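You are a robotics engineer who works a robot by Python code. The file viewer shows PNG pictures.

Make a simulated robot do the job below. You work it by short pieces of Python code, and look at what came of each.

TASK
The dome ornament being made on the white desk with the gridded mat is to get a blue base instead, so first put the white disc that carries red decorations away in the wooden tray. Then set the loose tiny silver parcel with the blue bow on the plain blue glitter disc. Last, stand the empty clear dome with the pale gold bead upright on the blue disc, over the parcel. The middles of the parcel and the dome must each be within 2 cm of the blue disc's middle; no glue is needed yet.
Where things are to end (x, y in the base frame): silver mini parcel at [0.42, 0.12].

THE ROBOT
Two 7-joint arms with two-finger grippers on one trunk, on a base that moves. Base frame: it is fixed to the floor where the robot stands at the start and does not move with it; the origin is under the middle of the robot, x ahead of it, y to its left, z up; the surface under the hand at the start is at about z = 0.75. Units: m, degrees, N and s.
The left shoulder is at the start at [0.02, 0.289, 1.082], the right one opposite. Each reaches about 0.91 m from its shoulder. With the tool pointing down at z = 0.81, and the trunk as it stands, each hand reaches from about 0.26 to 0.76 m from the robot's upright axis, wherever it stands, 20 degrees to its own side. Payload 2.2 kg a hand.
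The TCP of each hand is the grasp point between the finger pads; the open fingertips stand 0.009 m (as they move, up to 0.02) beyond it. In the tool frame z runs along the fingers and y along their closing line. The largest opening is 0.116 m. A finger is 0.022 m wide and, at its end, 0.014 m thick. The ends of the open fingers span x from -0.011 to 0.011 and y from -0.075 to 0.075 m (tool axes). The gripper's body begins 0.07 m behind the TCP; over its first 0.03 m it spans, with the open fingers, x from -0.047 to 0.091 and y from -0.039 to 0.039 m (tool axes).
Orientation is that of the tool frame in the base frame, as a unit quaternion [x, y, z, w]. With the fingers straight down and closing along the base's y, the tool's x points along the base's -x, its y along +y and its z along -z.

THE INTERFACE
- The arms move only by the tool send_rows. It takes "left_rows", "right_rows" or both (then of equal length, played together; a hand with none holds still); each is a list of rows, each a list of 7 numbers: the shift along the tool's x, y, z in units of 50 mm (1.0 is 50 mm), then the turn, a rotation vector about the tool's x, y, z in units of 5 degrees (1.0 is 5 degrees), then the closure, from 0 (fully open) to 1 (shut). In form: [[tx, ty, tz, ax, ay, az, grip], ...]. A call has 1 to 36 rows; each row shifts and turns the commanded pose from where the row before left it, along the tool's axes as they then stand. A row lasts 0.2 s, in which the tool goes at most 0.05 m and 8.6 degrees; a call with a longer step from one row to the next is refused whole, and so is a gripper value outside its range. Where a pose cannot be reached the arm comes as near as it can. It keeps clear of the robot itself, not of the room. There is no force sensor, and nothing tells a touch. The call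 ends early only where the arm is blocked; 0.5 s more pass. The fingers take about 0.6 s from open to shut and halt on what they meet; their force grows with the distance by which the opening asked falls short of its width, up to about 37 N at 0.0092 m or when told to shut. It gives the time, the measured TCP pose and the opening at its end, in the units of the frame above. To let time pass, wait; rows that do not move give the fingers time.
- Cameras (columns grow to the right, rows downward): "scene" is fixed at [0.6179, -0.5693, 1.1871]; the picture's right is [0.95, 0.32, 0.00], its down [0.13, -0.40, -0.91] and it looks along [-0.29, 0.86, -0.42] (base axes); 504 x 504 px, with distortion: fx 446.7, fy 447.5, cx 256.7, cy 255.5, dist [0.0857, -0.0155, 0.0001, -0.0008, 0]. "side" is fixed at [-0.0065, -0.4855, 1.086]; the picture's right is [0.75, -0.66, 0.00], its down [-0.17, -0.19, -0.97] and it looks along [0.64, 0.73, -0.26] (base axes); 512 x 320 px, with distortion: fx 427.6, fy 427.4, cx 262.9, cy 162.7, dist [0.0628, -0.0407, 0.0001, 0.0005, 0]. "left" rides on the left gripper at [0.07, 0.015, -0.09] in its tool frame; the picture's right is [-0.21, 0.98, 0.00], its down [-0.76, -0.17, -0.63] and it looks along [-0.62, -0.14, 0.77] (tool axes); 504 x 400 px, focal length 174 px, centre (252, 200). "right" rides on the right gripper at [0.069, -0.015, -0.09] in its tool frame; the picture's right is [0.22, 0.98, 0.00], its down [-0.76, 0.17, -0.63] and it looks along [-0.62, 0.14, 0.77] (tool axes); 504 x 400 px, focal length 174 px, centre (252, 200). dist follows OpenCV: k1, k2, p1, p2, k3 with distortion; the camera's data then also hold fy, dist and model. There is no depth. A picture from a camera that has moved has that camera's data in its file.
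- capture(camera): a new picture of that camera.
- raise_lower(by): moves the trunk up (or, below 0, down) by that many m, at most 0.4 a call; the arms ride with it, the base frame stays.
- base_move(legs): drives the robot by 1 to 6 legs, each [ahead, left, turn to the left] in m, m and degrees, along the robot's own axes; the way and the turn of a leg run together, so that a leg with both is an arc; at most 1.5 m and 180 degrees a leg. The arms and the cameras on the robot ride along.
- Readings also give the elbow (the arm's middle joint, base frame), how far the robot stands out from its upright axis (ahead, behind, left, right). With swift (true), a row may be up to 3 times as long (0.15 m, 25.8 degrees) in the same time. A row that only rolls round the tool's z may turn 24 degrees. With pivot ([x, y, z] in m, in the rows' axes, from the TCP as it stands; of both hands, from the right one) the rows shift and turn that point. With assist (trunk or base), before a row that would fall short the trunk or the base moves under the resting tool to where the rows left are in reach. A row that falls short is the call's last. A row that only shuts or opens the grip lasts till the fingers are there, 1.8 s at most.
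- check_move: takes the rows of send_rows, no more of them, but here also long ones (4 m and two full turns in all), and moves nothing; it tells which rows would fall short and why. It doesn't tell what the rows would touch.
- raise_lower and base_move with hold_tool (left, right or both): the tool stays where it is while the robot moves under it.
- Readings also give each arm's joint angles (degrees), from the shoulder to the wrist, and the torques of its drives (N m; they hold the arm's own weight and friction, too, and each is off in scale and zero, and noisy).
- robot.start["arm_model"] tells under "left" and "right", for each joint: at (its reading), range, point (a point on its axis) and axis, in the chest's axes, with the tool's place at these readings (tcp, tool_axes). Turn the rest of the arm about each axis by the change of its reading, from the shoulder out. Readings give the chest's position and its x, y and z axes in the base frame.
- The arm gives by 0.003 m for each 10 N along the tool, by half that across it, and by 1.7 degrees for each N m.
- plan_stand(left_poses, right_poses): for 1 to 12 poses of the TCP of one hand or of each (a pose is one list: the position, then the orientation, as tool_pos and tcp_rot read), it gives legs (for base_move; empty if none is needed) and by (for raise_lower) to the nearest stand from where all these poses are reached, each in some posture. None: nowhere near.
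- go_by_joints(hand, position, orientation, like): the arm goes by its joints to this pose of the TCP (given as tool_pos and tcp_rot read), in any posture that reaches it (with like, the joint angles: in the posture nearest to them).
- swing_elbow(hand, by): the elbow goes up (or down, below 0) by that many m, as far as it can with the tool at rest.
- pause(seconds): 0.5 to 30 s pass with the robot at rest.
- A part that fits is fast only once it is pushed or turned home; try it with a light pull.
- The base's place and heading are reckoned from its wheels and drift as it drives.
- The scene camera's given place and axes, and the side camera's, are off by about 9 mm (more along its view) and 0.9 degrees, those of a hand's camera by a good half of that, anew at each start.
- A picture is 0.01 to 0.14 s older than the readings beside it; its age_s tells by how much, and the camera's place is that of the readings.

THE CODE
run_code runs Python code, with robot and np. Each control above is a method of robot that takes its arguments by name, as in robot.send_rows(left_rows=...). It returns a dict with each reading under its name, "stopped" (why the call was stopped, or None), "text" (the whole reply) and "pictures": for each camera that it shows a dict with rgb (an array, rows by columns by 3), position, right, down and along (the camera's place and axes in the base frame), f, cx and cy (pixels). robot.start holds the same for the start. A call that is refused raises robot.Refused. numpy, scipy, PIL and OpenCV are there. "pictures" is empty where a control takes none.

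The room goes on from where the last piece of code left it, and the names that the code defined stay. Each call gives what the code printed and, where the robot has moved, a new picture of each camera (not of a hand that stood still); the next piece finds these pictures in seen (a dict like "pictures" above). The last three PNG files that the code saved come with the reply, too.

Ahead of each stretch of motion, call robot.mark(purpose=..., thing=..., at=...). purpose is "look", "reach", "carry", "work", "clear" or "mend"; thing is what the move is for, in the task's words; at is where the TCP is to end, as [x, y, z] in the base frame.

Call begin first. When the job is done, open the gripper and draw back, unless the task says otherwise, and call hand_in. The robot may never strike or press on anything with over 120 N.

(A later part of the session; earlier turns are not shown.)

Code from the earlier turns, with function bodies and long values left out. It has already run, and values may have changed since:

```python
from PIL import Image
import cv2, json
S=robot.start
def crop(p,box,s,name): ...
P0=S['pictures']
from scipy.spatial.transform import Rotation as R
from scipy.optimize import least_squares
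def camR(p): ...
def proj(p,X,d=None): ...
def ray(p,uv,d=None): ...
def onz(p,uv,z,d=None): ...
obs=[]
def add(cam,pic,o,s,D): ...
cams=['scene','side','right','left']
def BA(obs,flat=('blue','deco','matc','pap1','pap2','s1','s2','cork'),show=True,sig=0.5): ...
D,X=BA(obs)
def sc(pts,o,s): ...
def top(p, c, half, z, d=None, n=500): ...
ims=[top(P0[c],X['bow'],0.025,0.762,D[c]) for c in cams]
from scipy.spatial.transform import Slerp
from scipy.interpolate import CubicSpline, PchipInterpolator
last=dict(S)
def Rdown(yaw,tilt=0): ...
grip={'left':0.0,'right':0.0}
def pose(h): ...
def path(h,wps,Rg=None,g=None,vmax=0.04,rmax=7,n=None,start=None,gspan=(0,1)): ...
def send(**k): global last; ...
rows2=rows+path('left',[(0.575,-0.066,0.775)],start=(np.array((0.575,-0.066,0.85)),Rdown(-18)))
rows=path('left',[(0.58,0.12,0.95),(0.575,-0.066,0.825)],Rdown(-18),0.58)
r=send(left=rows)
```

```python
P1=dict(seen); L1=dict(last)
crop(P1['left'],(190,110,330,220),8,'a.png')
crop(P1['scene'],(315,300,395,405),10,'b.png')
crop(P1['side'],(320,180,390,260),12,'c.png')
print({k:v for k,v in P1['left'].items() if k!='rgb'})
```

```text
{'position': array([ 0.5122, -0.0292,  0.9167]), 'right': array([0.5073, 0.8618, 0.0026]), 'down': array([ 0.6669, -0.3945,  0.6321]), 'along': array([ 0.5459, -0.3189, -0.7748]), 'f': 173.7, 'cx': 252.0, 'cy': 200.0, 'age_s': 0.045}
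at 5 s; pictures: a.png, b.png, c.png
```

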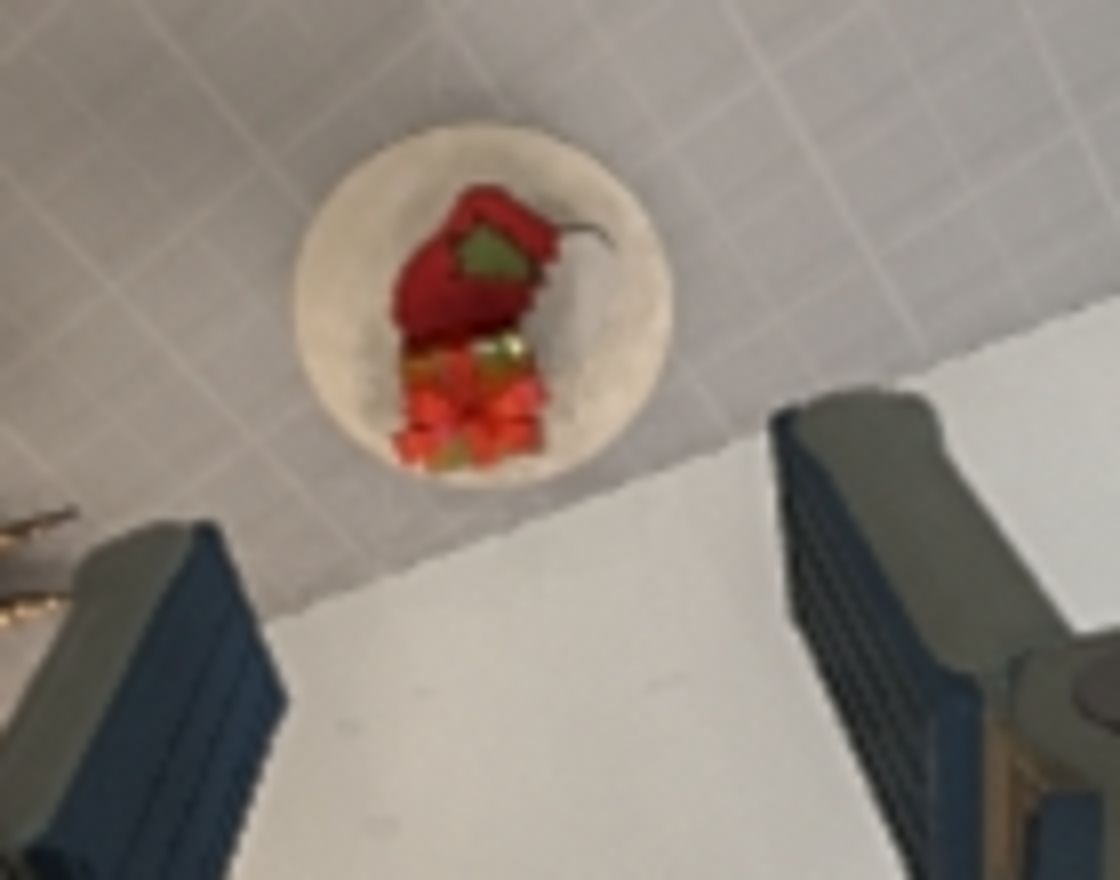

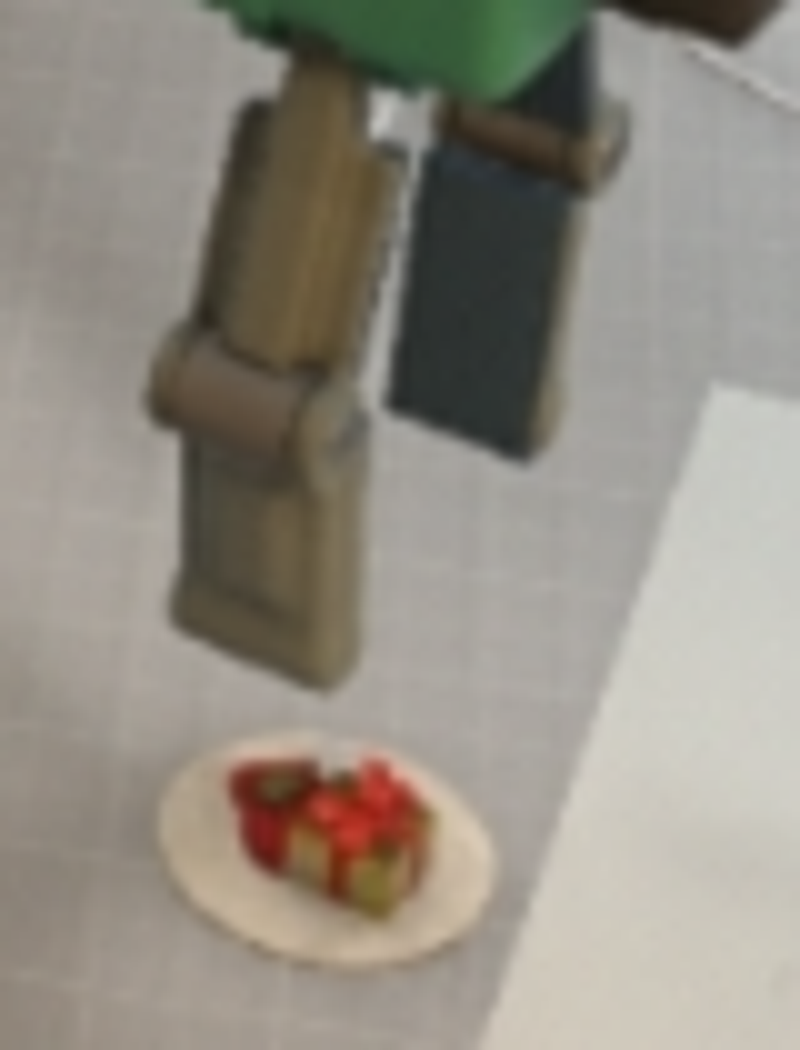

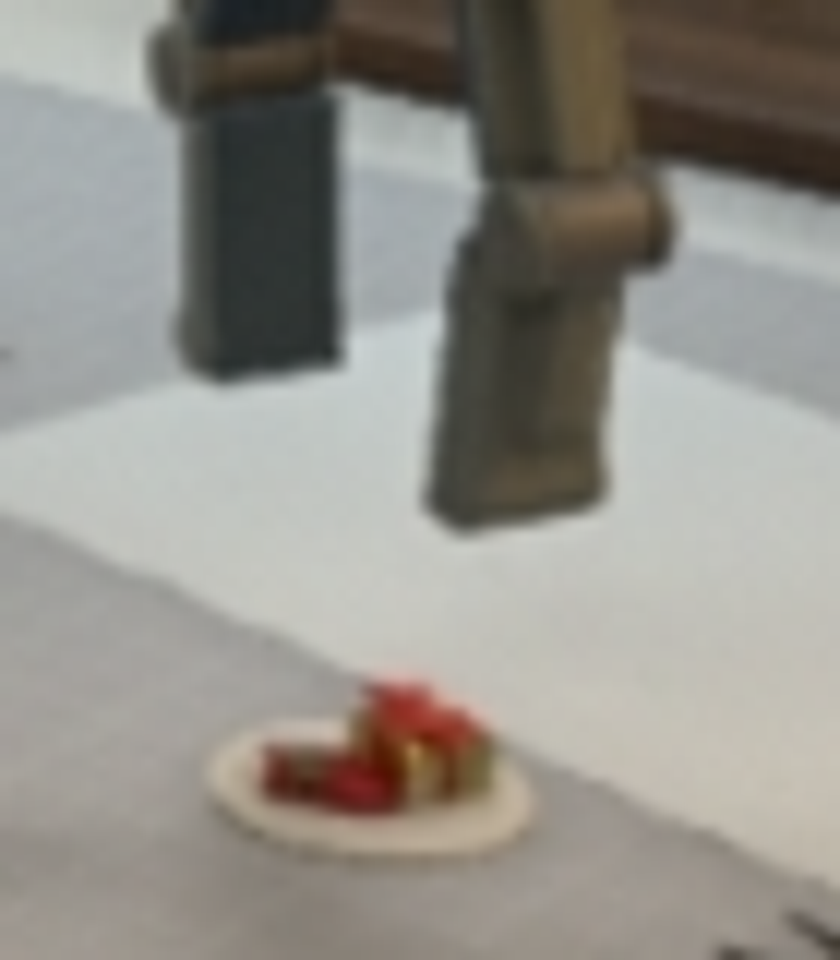

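```python
add('left',P1['left'],(190,110),8,dict(deco=(484,306),gbow=(470,415)))
add('left',P1['left'],(0,0),1,dict(pap1=(404.5,119),s1=(431.5,155)))
add('scene',P0['scene'],(320,360),16,dict(gbow=(495,335)))
add('side',P0['side'],(330,228),24,dict(gbow=(600,275)))
crop(P1['left'],(380,100,450,240),8,'a.png')
tobs=[]
def addt(cam,pic,o,s,h,L,D_):
    for (sx,sy),(x,y) in D_.items(): tobs.append((cam,pic,h,np.array(L[h+'_tool_pos']),R.from_quat(L[h+'_tcp_rot']),L[h+'_finger_gap'],sx,sy,np.array([o[0]+x/s,o[1]+y/s])))
addt('left',P1['left'],(190,110),8,'left',L1,{(1,1):(772,418),(-1,1):(790,610),(1,-1):(215,522),(-1,-1):(288,700)})
addt('scene',P1['scene'],(315,300),10,'left',L1,{(1,1):(388,408),(-1,1):(528,462)})
addt('side',P1['side'],(320,180),12,'left',L1,{(1,1):(218,382),(-1,1):(342,365)})
obs=[o for o in obs if not(o[0]=='right' and o[2]=='s1')]
def BA2(flat=('blue','deco','matc','pap1','pap2','s1','s2'),sig=0.5,show=True):
    names=sorted({o[2] for o in obs})
    X0=[]
    for n in names:
        o=[o for o in obs if o[2]==n][0]; X0.append(onz(o[1],o[3],0.755)[0])
    x0=np.r_[np.zeros(24),np.ravel(X0),0.019,0.0105,0,0.75]
    def tp(x,t):
        c,p,h,pos,Rt,gap,sx,sy,uv=t
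        return proj(p,pos+Rt.apply([sx*x[-3],sy*(gap/2+x[-2]),x[-4]]),x[:24].reshape(4,6)[cams.index(c)])[0]-uv
    def f(x):
        D=x[:24].reshape(4,6); X=x[24:-4].reshape(-1,3); r=[]
        for c,p,n,uv in obs: r+=list((proj(p,X[names.index(n)],D[cams.index(c)])[0]-uv)/sig)
        for t in tobs: r+=list(tp(x,t)/sig)
        for i,c in enumerate(cams):
            k=1 if i<2 else 0.55
            r+=list(D[i,:3]/(0.0055*k))+list(D[i,3:]/(np.radians(0.55)*k))
        for n in flat:
            if n in names: r.append((X[names.index(n),2]-x[-1])/0.0008)
        r+=[(x[-4]-0.019)/0.002,(x[-3]-0.0105)/0.001,x[-2]/0.001]
        return np.array(r)
    s=least_squares(f,x0,loss='soft_l1',f_scale=2,x_scale=0.01)
    D=dict(zip(cams,s.x[:24].reshape(4,6))); X=dict(zip(names,s.x[24:-4].reshape(-1,3)))
    if show:
        C=np.linalg.inv(s.jac.T@s.jac); sd=np.sqrt(np.diag(C))
        for i,n in enumerate(names): print(n,X[n].round(4),sd[24+3*i:27+3*i].round(4))
        print('tip,w,gapoff,z',s.x[-4:].round(4),sd[-4:].round(4))
        for c in cams: print(c,(D[c][:3]*1000).round(1),np.degrees(D[c][3:]).round(2))
        print([(c,n,(proj(p,X[n],D[c])[0]-uv).round(1).tolist()) for c,p,n,uv in obs if np.abs(proj(p,X[n],D[c])[0]-uv).max()>0.7])
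        print([(t[0],tp(s.x,t).round(1).tolist()) for t in tobs])
    return D,X
D,X=BA2()
Image.fromarray(np.hstack([top(P1['left'],X['deco'],0.035,z,D['left'],600) for z in (0.757,0.763)])).save('b.png')
```

```text
bead [0.469  0.0212 0.7888] [0.0007 0.001  0.0017]
blue [0.4222 0.117  0.7533] [0.0009 0.0011 0.0017]
bow [ 0.4051 -0.0192  0.7637] [0.0008 0.0011 0.0017]
cork [0.7233 0.2861 0.7508] [0.0013 0.0014 0.0023]
deco [ 0.5722 -0.0669  0.7527] [0.0006 0.0006 0.0017]
gbow [ 0.5772 -0.0723  0.7652] [0.0005 0.0005 0.0017]
matc [0.3413 0.1817 0.7527] [0.0012 0.0019 0.0019]
pap1 [0.616  0.0639 0.7532] [0.0007 0.001  0.0017]
pap2 [0.7584 0.0463 0.7536] [0.0012 0.0016 0.0018]
rbead [0.6831 0.4678 0.7926] [0.0017 0.0016 0.0028]
s1 [0.5601 0.0803 0.7545] [0.0024 0.0012 0.0019]
s2 [0.6682 0.0864 0.7534] [0.0009 0.0012 0.0018]
twhite [0.6159 0.5361 0.7567] [0.0017 0.0019 0.0031]
tip,w,gapoff,z [0.0182 0.0106 0.0016 0.7533] [0.0015 0.0002 0.0003 0.0017]
scene [-2.2  3.8 -5.6] [ 0.23  0.8  -0.06]
side [5.8 3.2 6. ] [-0.39 -0.23 -0.45]
right [-4.8  0.7  1.7] [-0.04  0.2   0.02]
left [-0.5  0.5 -0.5] [0.22 0.3  0.29]
[('scene', 's1', [5.0, 2.0]), ('side', 'pap1', [-0.9, -0.4]), ('side', 's1', [4.2, -1.0]), ('left', 's1', [0.7, 4.2]), ('left', 's2', [0.1, -0.8]), ('left', 'deco', [0.6, 1.4]), ('left', 's1', [-0.5, -125.4])]
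[('left', [0.0, 0.0]), ('left', [0.2, 0.4]), ('left', [0.2, 0.1]), ('left', [-0.1, -0.2]), ('scene', [-0.4, -0.0]), ('scene', [-0.3, 0.2]), ('side', [0.3, 0.2]), ('side', [0.1, -0.1])]
at 5 s; pictures: a.png, b.png
```

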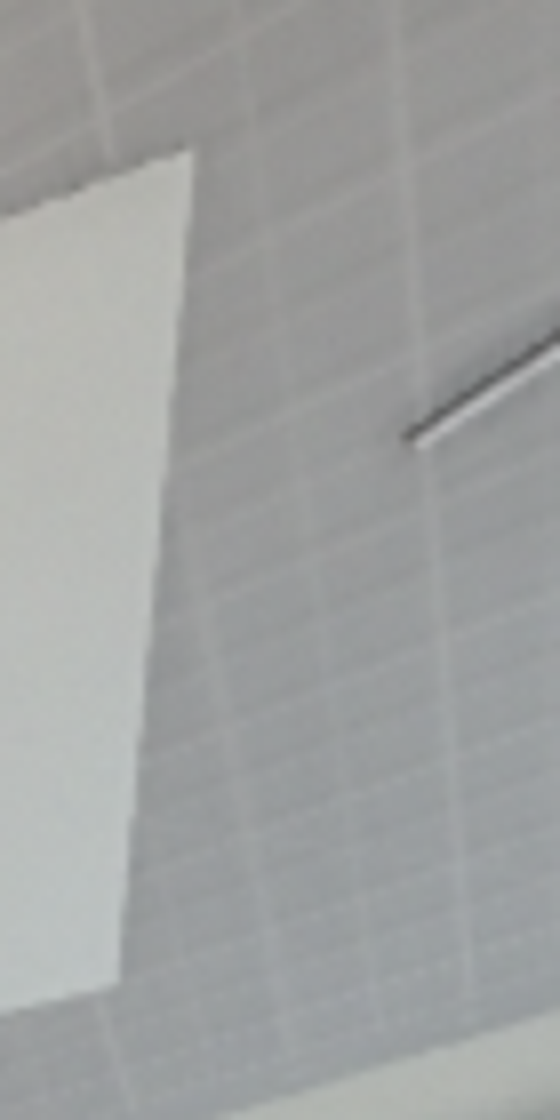

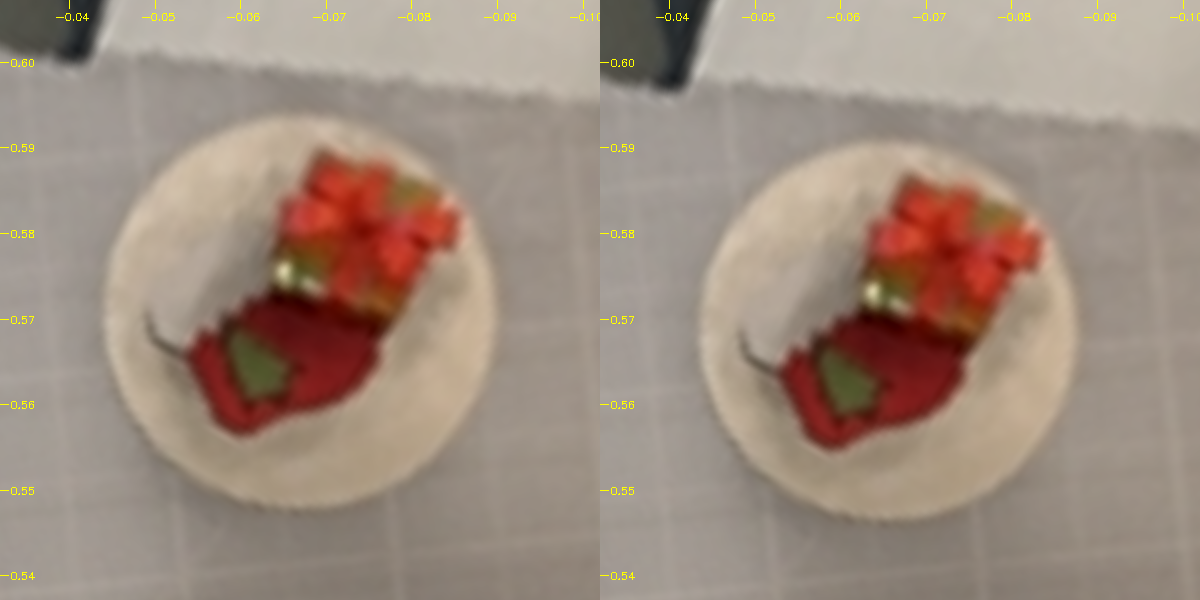

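```python
obs=[o for o in obs if not(o[1] is P1['left'] and o[2] in('s1','pap1','deco'))]
add('left',P1['left'],(380,100),8,dict(pap1=(194,148),pap2=(120,986),s2=(410,443)))
def circ_center_px(p,pts,z,d):
    Q=onz(p,pts,z,d); A=np.c_[2*Q[:,:2],np.ones(len(Q))]; s=np.linalg.lstsq(A,(Q[:,:2]**2).sum(1),rcond=None)[0]
    return proj(p,[s[0],s[1],z],d)[0],s[:2],np.sqrt(s[2]+s[0]**2+s[1]**2)
uv,c,rad=circ_center_px(P1['left'],sc([(294,310),(674,305),(484,122),(484,490),(350,175),(618,176),(350,438),(620,437)],(190,110),8),0.753,D['left'])
print(uv,c,rad)
obs.append(('left',P1['left'],'deco',uv))
D,X=BA2()
Image.fromarray(np.hstack([top(P1['left'],X['deco'],0.035,z,D['left'],600) for z in (0.757,0.763)])).save('b.png')
```

```text
[250.49131566 150.32425153] [ 0.5724191  -0.06776473] 0.023659264533987267
bead [0.4679 0.0206 0.7885] [0.0007 0.0009 0.0016]
blue [0.4211 0.1166 0.7528] [0.0008 0.001  0.0017]
bow [ 0.4037 -0.02    0.7635] [0.0007 0.0009 0.0017]
cork [0.7225 0.2849 0.7503] [0.0012 0.0014 0.0022]
deco [ 0.5724 -0.0679  0.7527] [0.0005 0.0005 0.0016]
gbow [ 0.5772 -0.0726  0.7646] [0.0005 0.0005 0.0016]
matc [0.3399 0.1811 0.7523] [0.0011 0.0016 0.0018]
pap1 [0.6155 0.0624 0.7528] [0.0006 0.0008 0.0017]
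pap2 [0.759  0.0468 0.753 ] [0.0011 0.001  0.0017]
rbead [0.6823 0.4661 0.7922] [0.0015 0.0014 0.0027]
s1 [0.5509 0.0835 0.7532] [0.0008 0.001  0.0017]
s2 [0.6678 0.0843 0.753 ] [0.0008 0.001  0.0017]
twhite [0.6153 0.5342 0.7562] [0.0016 0.0016 0.003 ]
tip,w,gapoff,z [0.0185 0.0105 0.0013 0.7528] [0.0015 0.0002 0.0003 0.0016]
scene [-1.3  1.8 -9. ] [ 0.36  0.96 -0.14]
side [3.7 2.7 3.6] [-0.32 -0.34 -0.38]
right [-5.1  0.1  0.1] [-0.07  0.27  0.08]
left [0.2 0.6 1.3] [0.04 0.59 0.25]
[('side', 's2', [1.2, 0.3])]
[('left', [-0.1, -0.1]), ('left', [0.2, 0.4]), ('left', [0.2, 0.1]), ('left', [-0.1, -0.2]), ('scene', [-0.2, 0.1]), ('scene', [-0.3, 0.2]), ('side', [0.4, 0.1]), ('side', [0.1, -0.2])]
at 5 s; pictures: b.png
```

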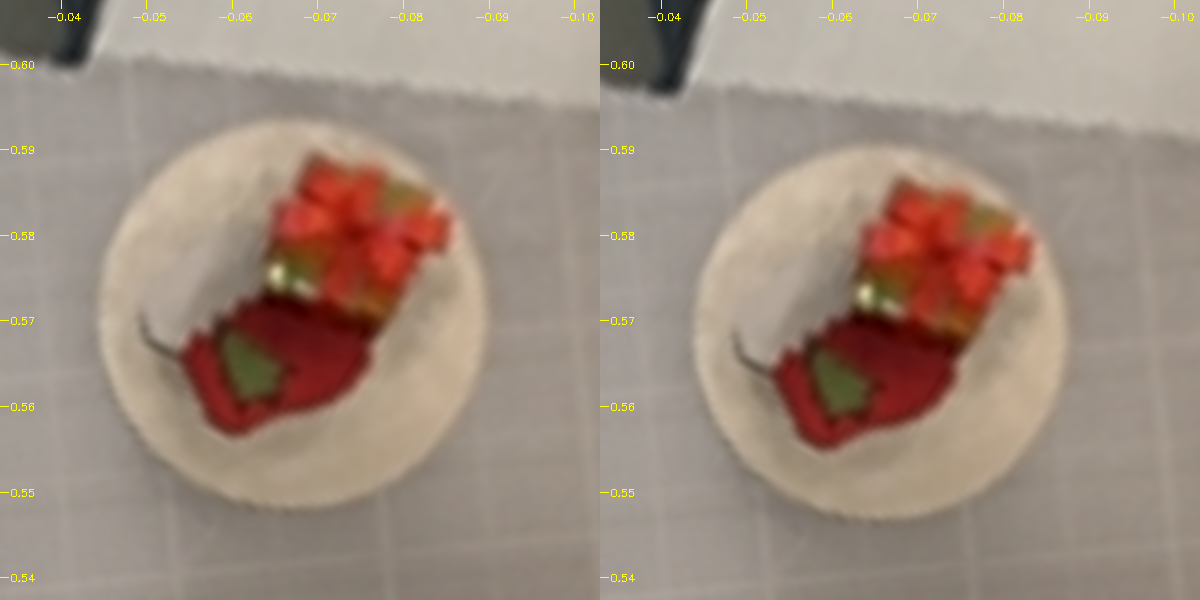

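```python
robot.mark(purpose='reach',thing='white disc with red decorations',at=[0.5738,-0.0652,0.7735])
rows=path('left',[(0.5738,-0.0652,0.80),(0.5738,-0.0652,0.7735)],Rdown(-22),0.62,n=7)
rows+=[[0,0,0,0,0,0,0.62]]
r=send(left=rows)
p=robot.capture(camera='left')['pictures']['left']; crop(p,(190,140,330,250),8,'a.png')
p=robot.capture(camera='side')['pictures']['side']; crop(p,(320,200,390,265),12,'b.png')
p=robot.capture(camera='scene')['pictures']['scene']; crop(p,(310,335,390,415),10,'c.png')
```

```text
left [0.5723, -0.0658, 0.7743] [0.192, 0.981, -0.001, -0.001] gap 0.0428 tq [22.3, 2.51, 0.55, -5.68, 0.03, -0.21, 0.3]
stopped None t 7.1 chest [0.0035, -0.0017, 1.0823] base [-0.0003, -0.0015, 0.3]
at 7 s; pictures: scene, left, side, a.png, b.png, c.png
```

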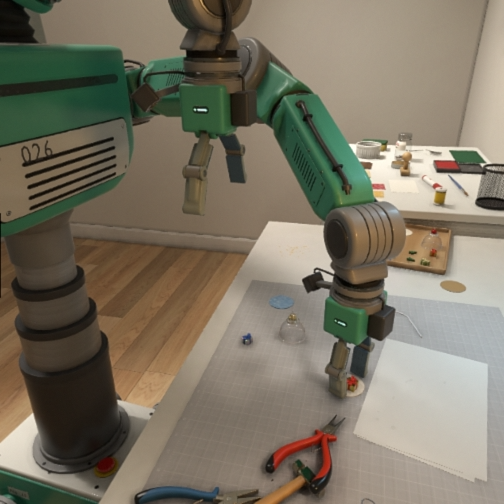

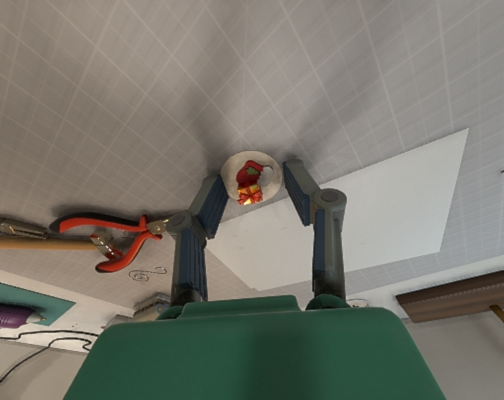

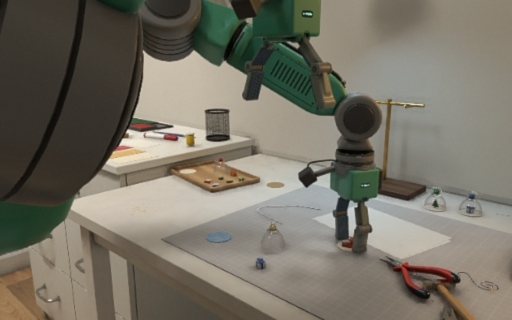

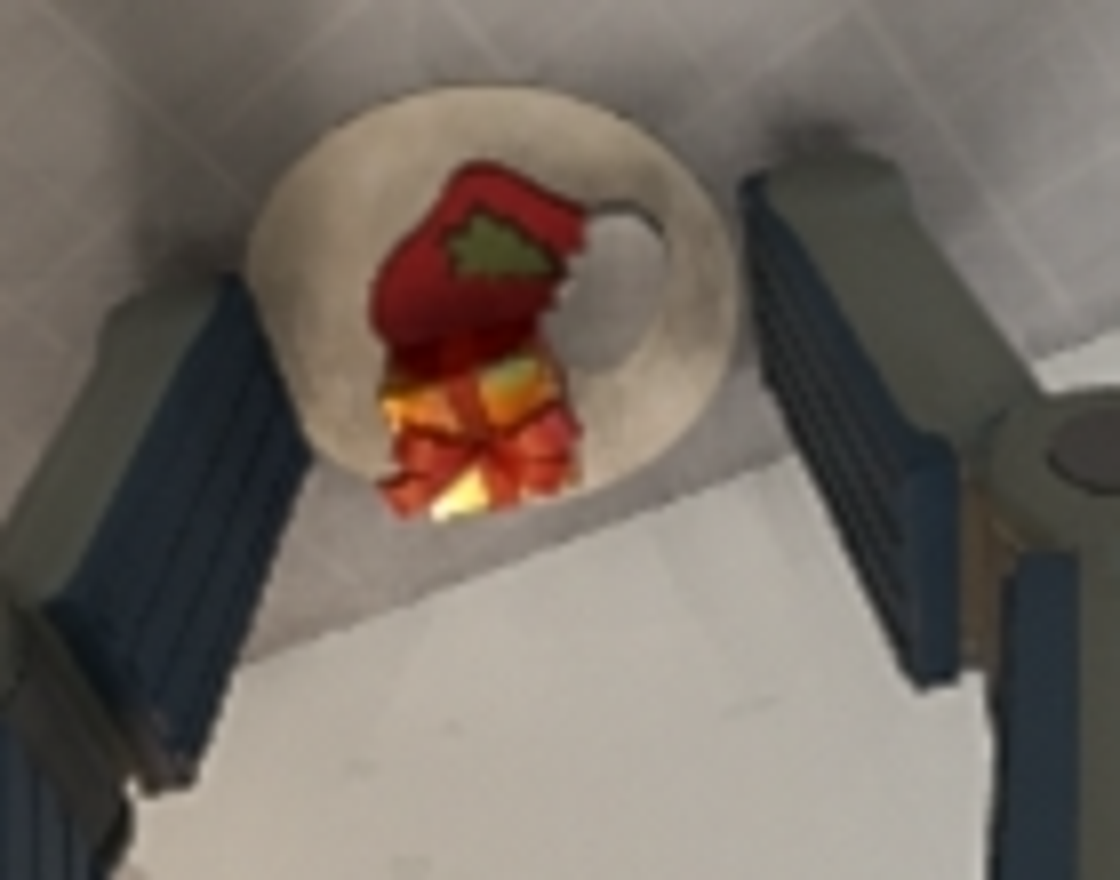

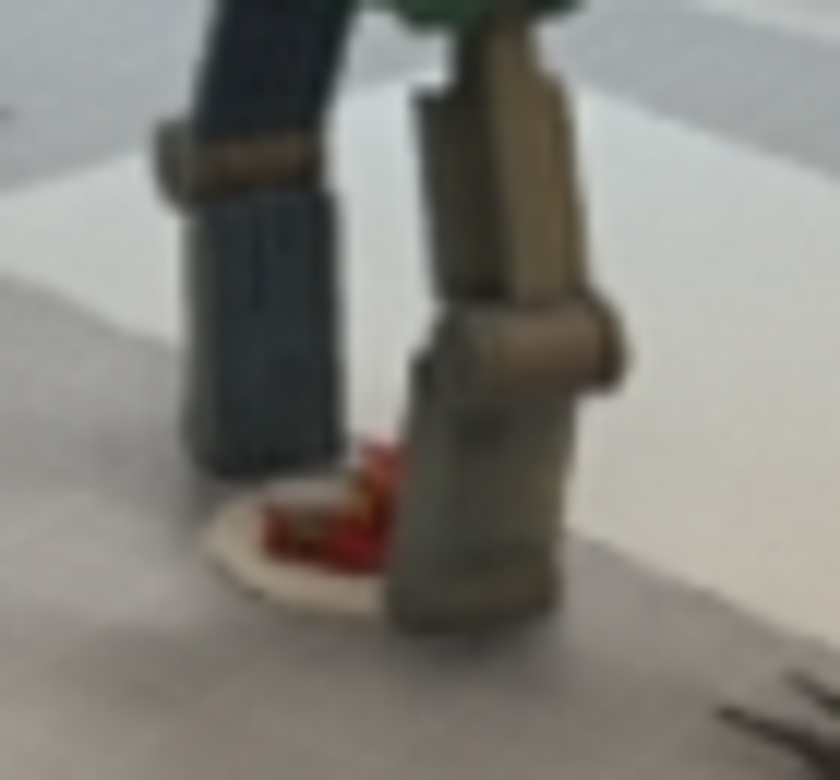

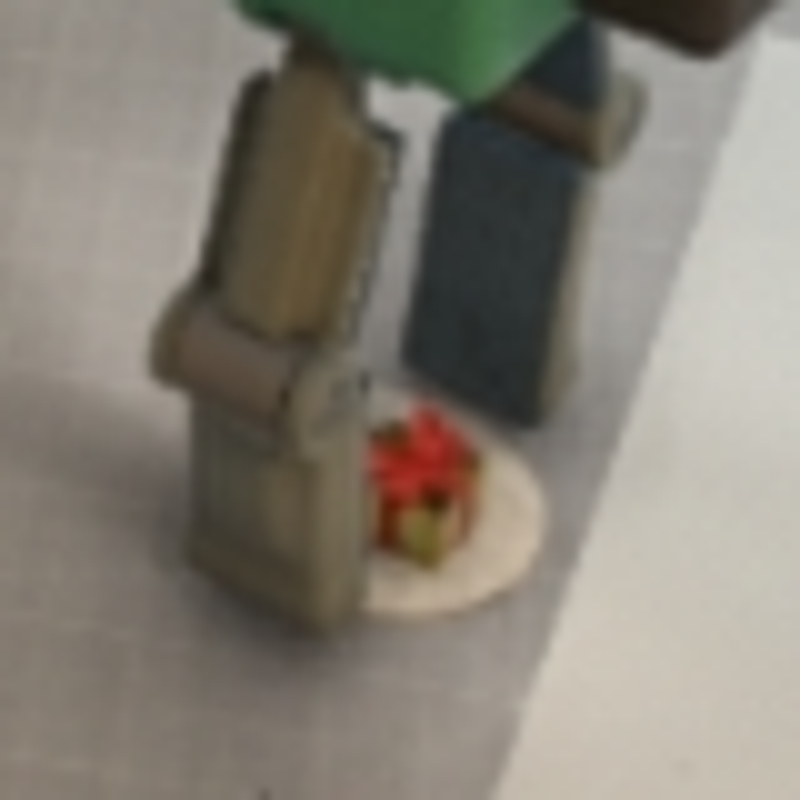

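```python
P2=dict(seen); L2=dict(last)
uv,c,rad=circ_center_px(P2['left'],sc([(246,262),(741,280),(490,85),(330,130),(660,145),(305,430),(690,420),(600,492)],(190,140),8),0.7527,D['left'])
print(uv,c,rad)
obs.append(('left',P2['left'],'deco',uv))
add('left',P2['left'],(190,140),8,dict(gbow=(478,440)))
addt('left',P2['left'],(190,140),8,'left',L2,{(1,1):(740,183),(-1,1):(760,370),(1,-1):(243,277),(-1,-1):(313,460)})
addt('scene',P2['scene'],(310,335),10,'left',L2,{(1,1):(403,367),(-1,1):(535,430)})
add('left',P2['left'],(0,0),1,dict(pap1=(469.5,128.3),pap2=(442,252.5)))
D,X=BA2()
Image.fromarray(np.hstack([top(P2['left'],X['deco'],0.035,z,D['left'],600) for z in (0.757,0.763)])).save('b.png')
```

```text
[251.42813283 180.00247501] [ 0.57177265 -0.06804508] 0.02332021410438152
bead [0.4673 0.0205 0.789 ] [0.0006 0.0008 0.0016]
blue [0.4205 0.1164 0.7534] [0.0007 0.0009 0.0016]
bow [ 0.4032 -0.0203  0.7641] [0.0007 0.0009 0.0017]
cork [0.7214 0.2849 0.7509] [0.0012 0.0013 0.0022]
deco [ 0.5719 -0.0678  0.7531] [0.0004 0.0003 0.0016]
gbow [ 0.5765 -0.0721  0.7643] [0.0004 0.0004 0.0016]
matc [0.3393 0.1809 0.7529] [0.0011 0.0016 0.0018]
pap1 [0.6149 0.0622 0.7534] [0.0005 0.0007 0.0016]
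pap2 [0.7579 0.0472 0.7535] [0.001  0.0008 0.0017]
rbead [0.681  0.4656 0.7932] [0.0015 0.0013 0.0026]
s1 [0.5502 0.0835 0.7537] [0.0007 0.0009 0.0017]
s2 [0.667  0.0839 0.7534] [0.0007 0.0008 0.0017]
twhite [0.6141 0.5334 0.7575] [0.0015 0.0015 0.0029]
tip,w,gapoff,z [0.0185 0.0104 0.0011 0.7534] [0.0015 0.0002 0.0002 0.0016]
scene [-1.   2.9 -8.3] [ 0.25  1.02 -0.14]
side [4.7 3.  3.6] [-0.36 -0.26 -0.47]
right [-5.2  0.1 -0.4] [-0.08  0.24  0.08]
left [0.5 1.  1.6] [-0.13  0.65  0.33]
[('side', 's2', [1.3, 0.3]), ('left', 'gbow', [-0.2, -1.0]), ('left', 'gbow', [0.2, 0.8]), ('left', 'pap2', [-0.9, -0.1])]
[('left', [-0.6, -0.1]), ('left', [-0.3, 0.3]), ('left', [0.2, -0.1]), ('left', [-0.1, -0.4]), ('scene', [0.2, 0.4]), ('scene', [0.1, 0.5]), ('side', [0.7, 0.2]), ('side', [0.3, -0.1]), ('left', [0.5, -0.0]), ('left', [0.9, 1.1]), ('left', [-0.0, 0.1]), ('left', [-0.2, -0.5]), ('scene', [-0.3, -0.5]), ('scene', [-0.6, -0.3])]
at 7 s; pictures: b.png
```

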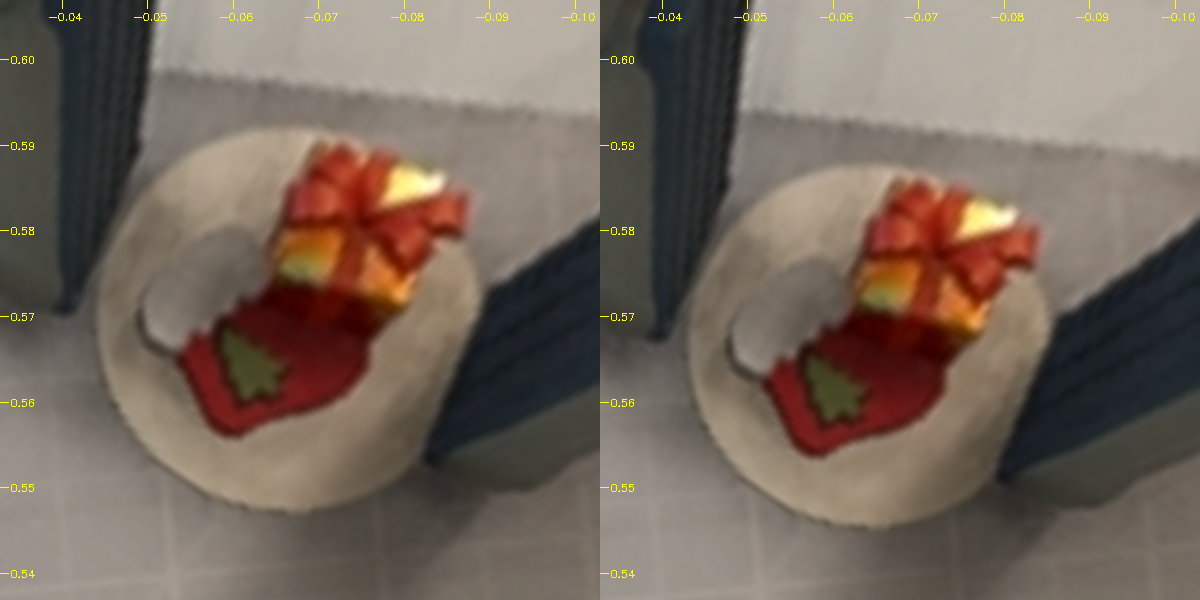

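```python
rows=path('left',[(0.5735,-0.0655,0.7733)],Rdown(-22),0.72,n=2)
rows+=[[0,0,0,0,0,0,0.77],[0,0,0,0,0,0,0.81],[0,0,0,0,0,0,0.84],[0,0,0,0,0,0,0.84]]
r=send(left=rows)
p=robot.capture(camera='left')['pictures']['left']; crop(p,(190,140,330,250),8,'a.png')
```

```text
left [0.5722, -0.0668, 0.7746] [0.187, 0.982, 0.0, 0.002] gap 0.026 tq [20.79, 2.09, 0.41, -5.41, 0.06, -0.2, 0.26]
stopped None t 8.9 chest [0.0031, -0.0015, 1.0823] base [-0.0003, -0.0015, 0.3]
at 9 s; pictures: scene, left, side, a.png
```

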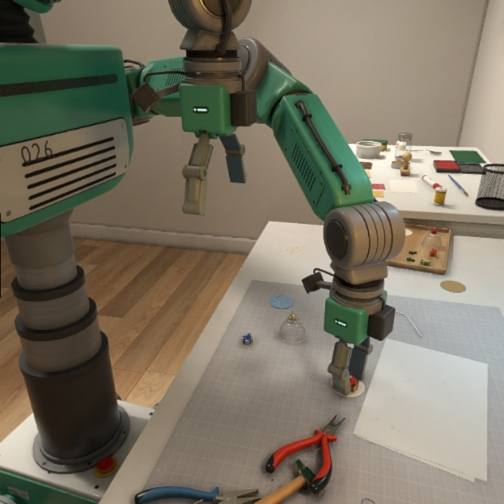

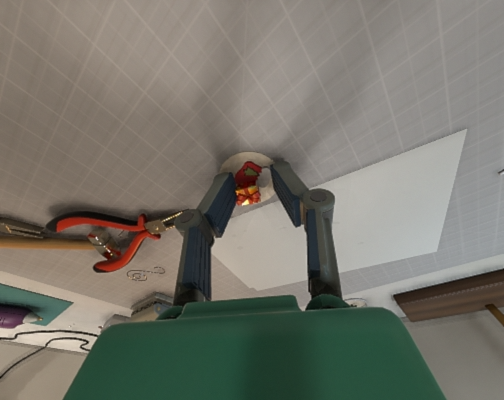

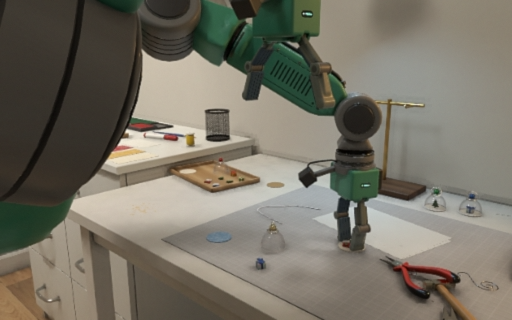

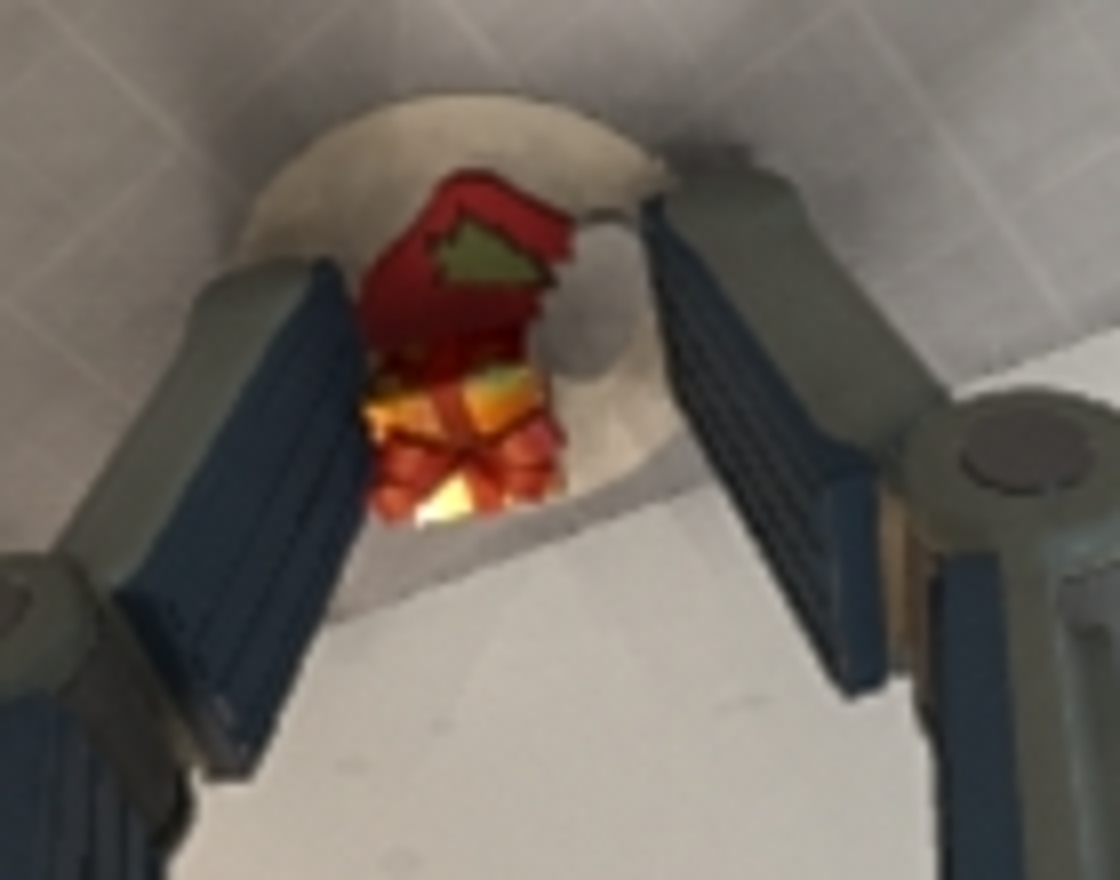

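```python
robot.mark(purpose='carry',thing='white disc with red decorations',at=[0.612,0.473,0.779])
rows=path('left',[(0.5725,-0.066,0.80),(0.575,-0.05,0.83)],n=6)
r=send(left=rows)
p=robot.capture(camera='left')['pictures']['left']; crop(p,(190,140,330,250),8,'a.png')
p=robot.capture(camera='side')['pictures']['side']; crop(p,(310,180,390,265),10,'b.png')
```

```text
left [0.5778, -0.0478, 0.828] [0.188, 0.982, 0.0, 0.001] gap 0.026 tq [22.97, 4.47, 0.7, -5.82, -0.01, -0.21, 0.31]
stopped None t 10.6 chest [0.0034, -0.0016, 1.0828] base [-0.0003, -0.0015, 0.3]
at 11 s; pictures: scene, left, side, a.png, b.png
```

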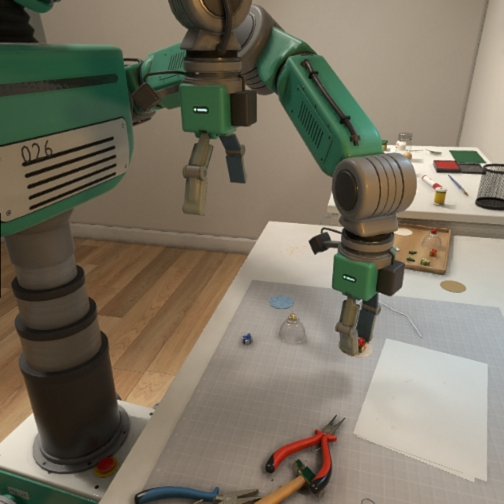

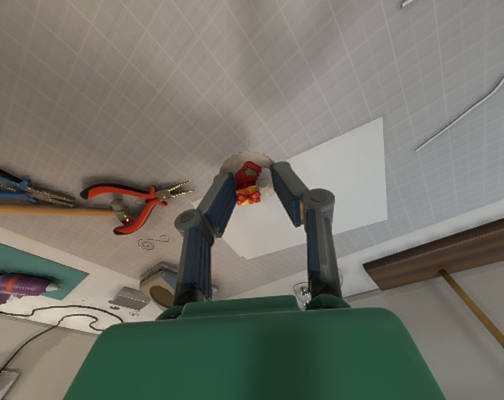

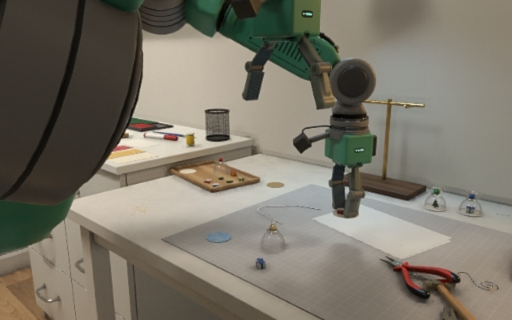

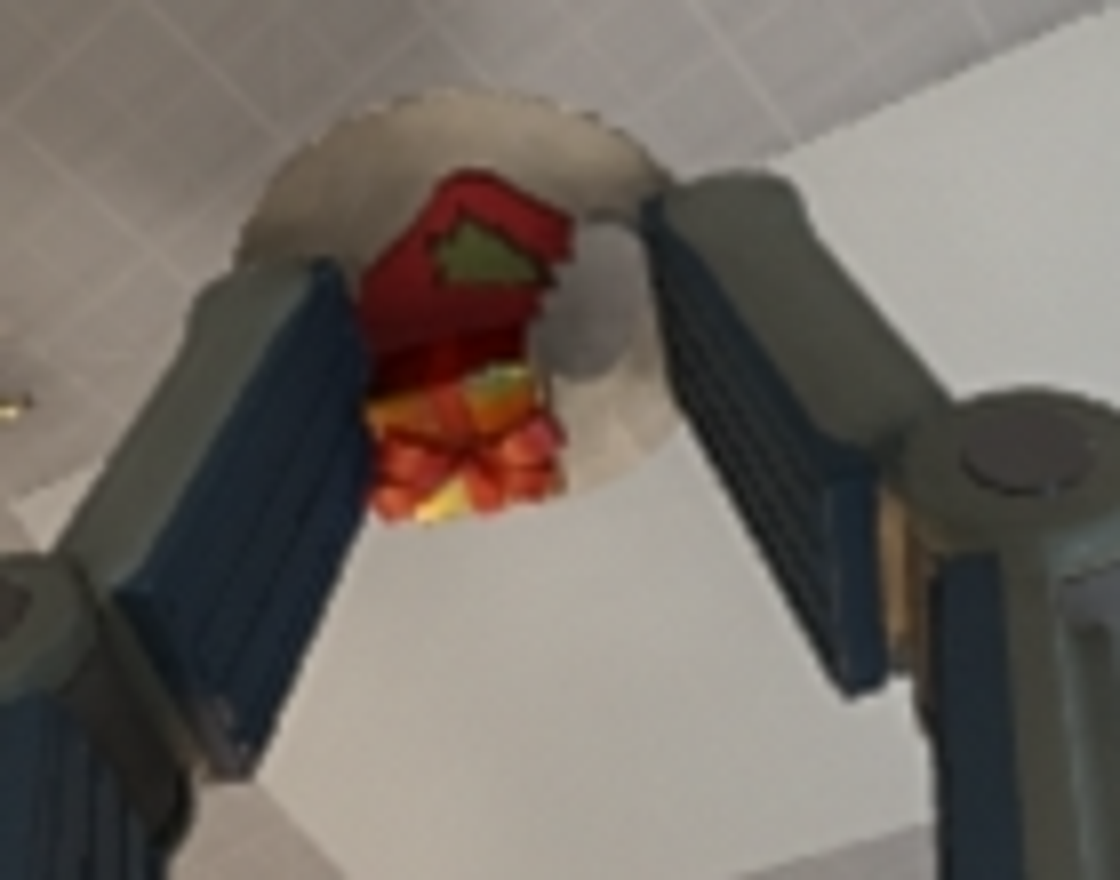

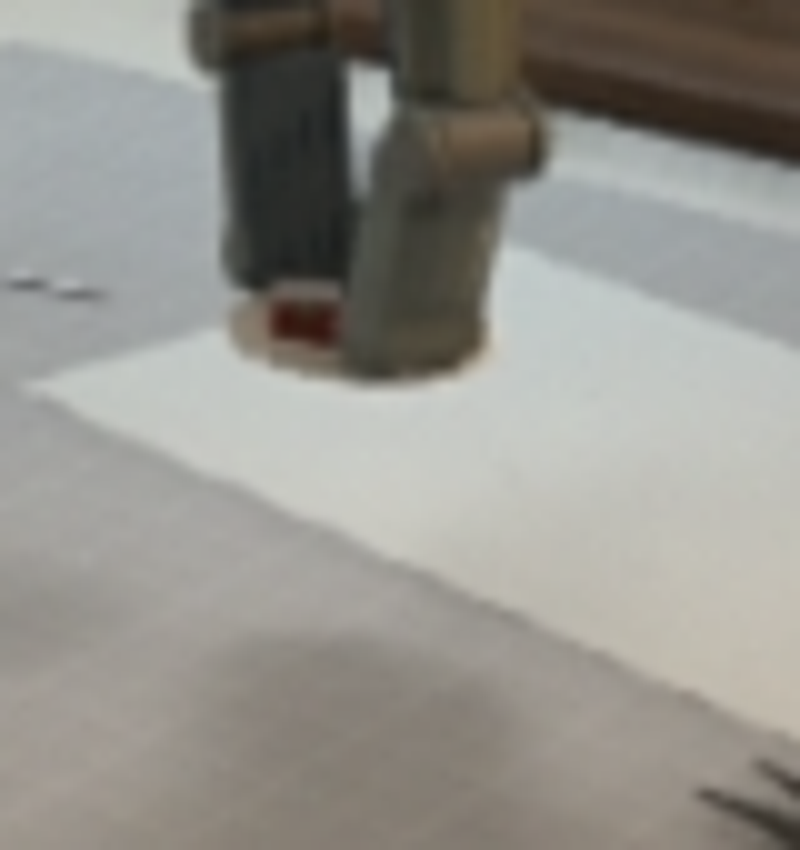

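```python
robot.mark(purpose='carry',thing='white disc with red decorations',at=[0.614,0.470,0.779])
rows=path('left',[(0.59,0.10,0.855),(0.608,0.38,0.85),(0.614,0.470,0.815)],Rdown(-3),vmax=0.042)
print(len(rows),robot.check_move(left_rows=rows)['text'])
r=send(left=rows)
p=robot.capture(camera='left')['pictures']['left']; crop(p,(140,90,380,260),5,'a.png')
p=robot.capture(camera='scene')['pictures']['scene']; crop(p,(360,190,470,285),9,'b.png')
p=robot.capture(camera='side')['pictures']['side']; crop(p,(160,130,270,200),9,'c.png')
```

```text
19 every row is in reach
left [0.6145, 0.4703, 0.8173] [0.028, 1.0, 0.001, 0.001] gap 0.026 tq [21.94, -3.19, 1.43, -4.86, 0.04, -0.29, 0.24]
stopped None t 15.4 chest [0.0043, 0.0019, 1.0802] base [-0.0003, -0.0015, 0.3]
at 15 s; pictures: scene, left, side, a.png, b.png, c.png
```

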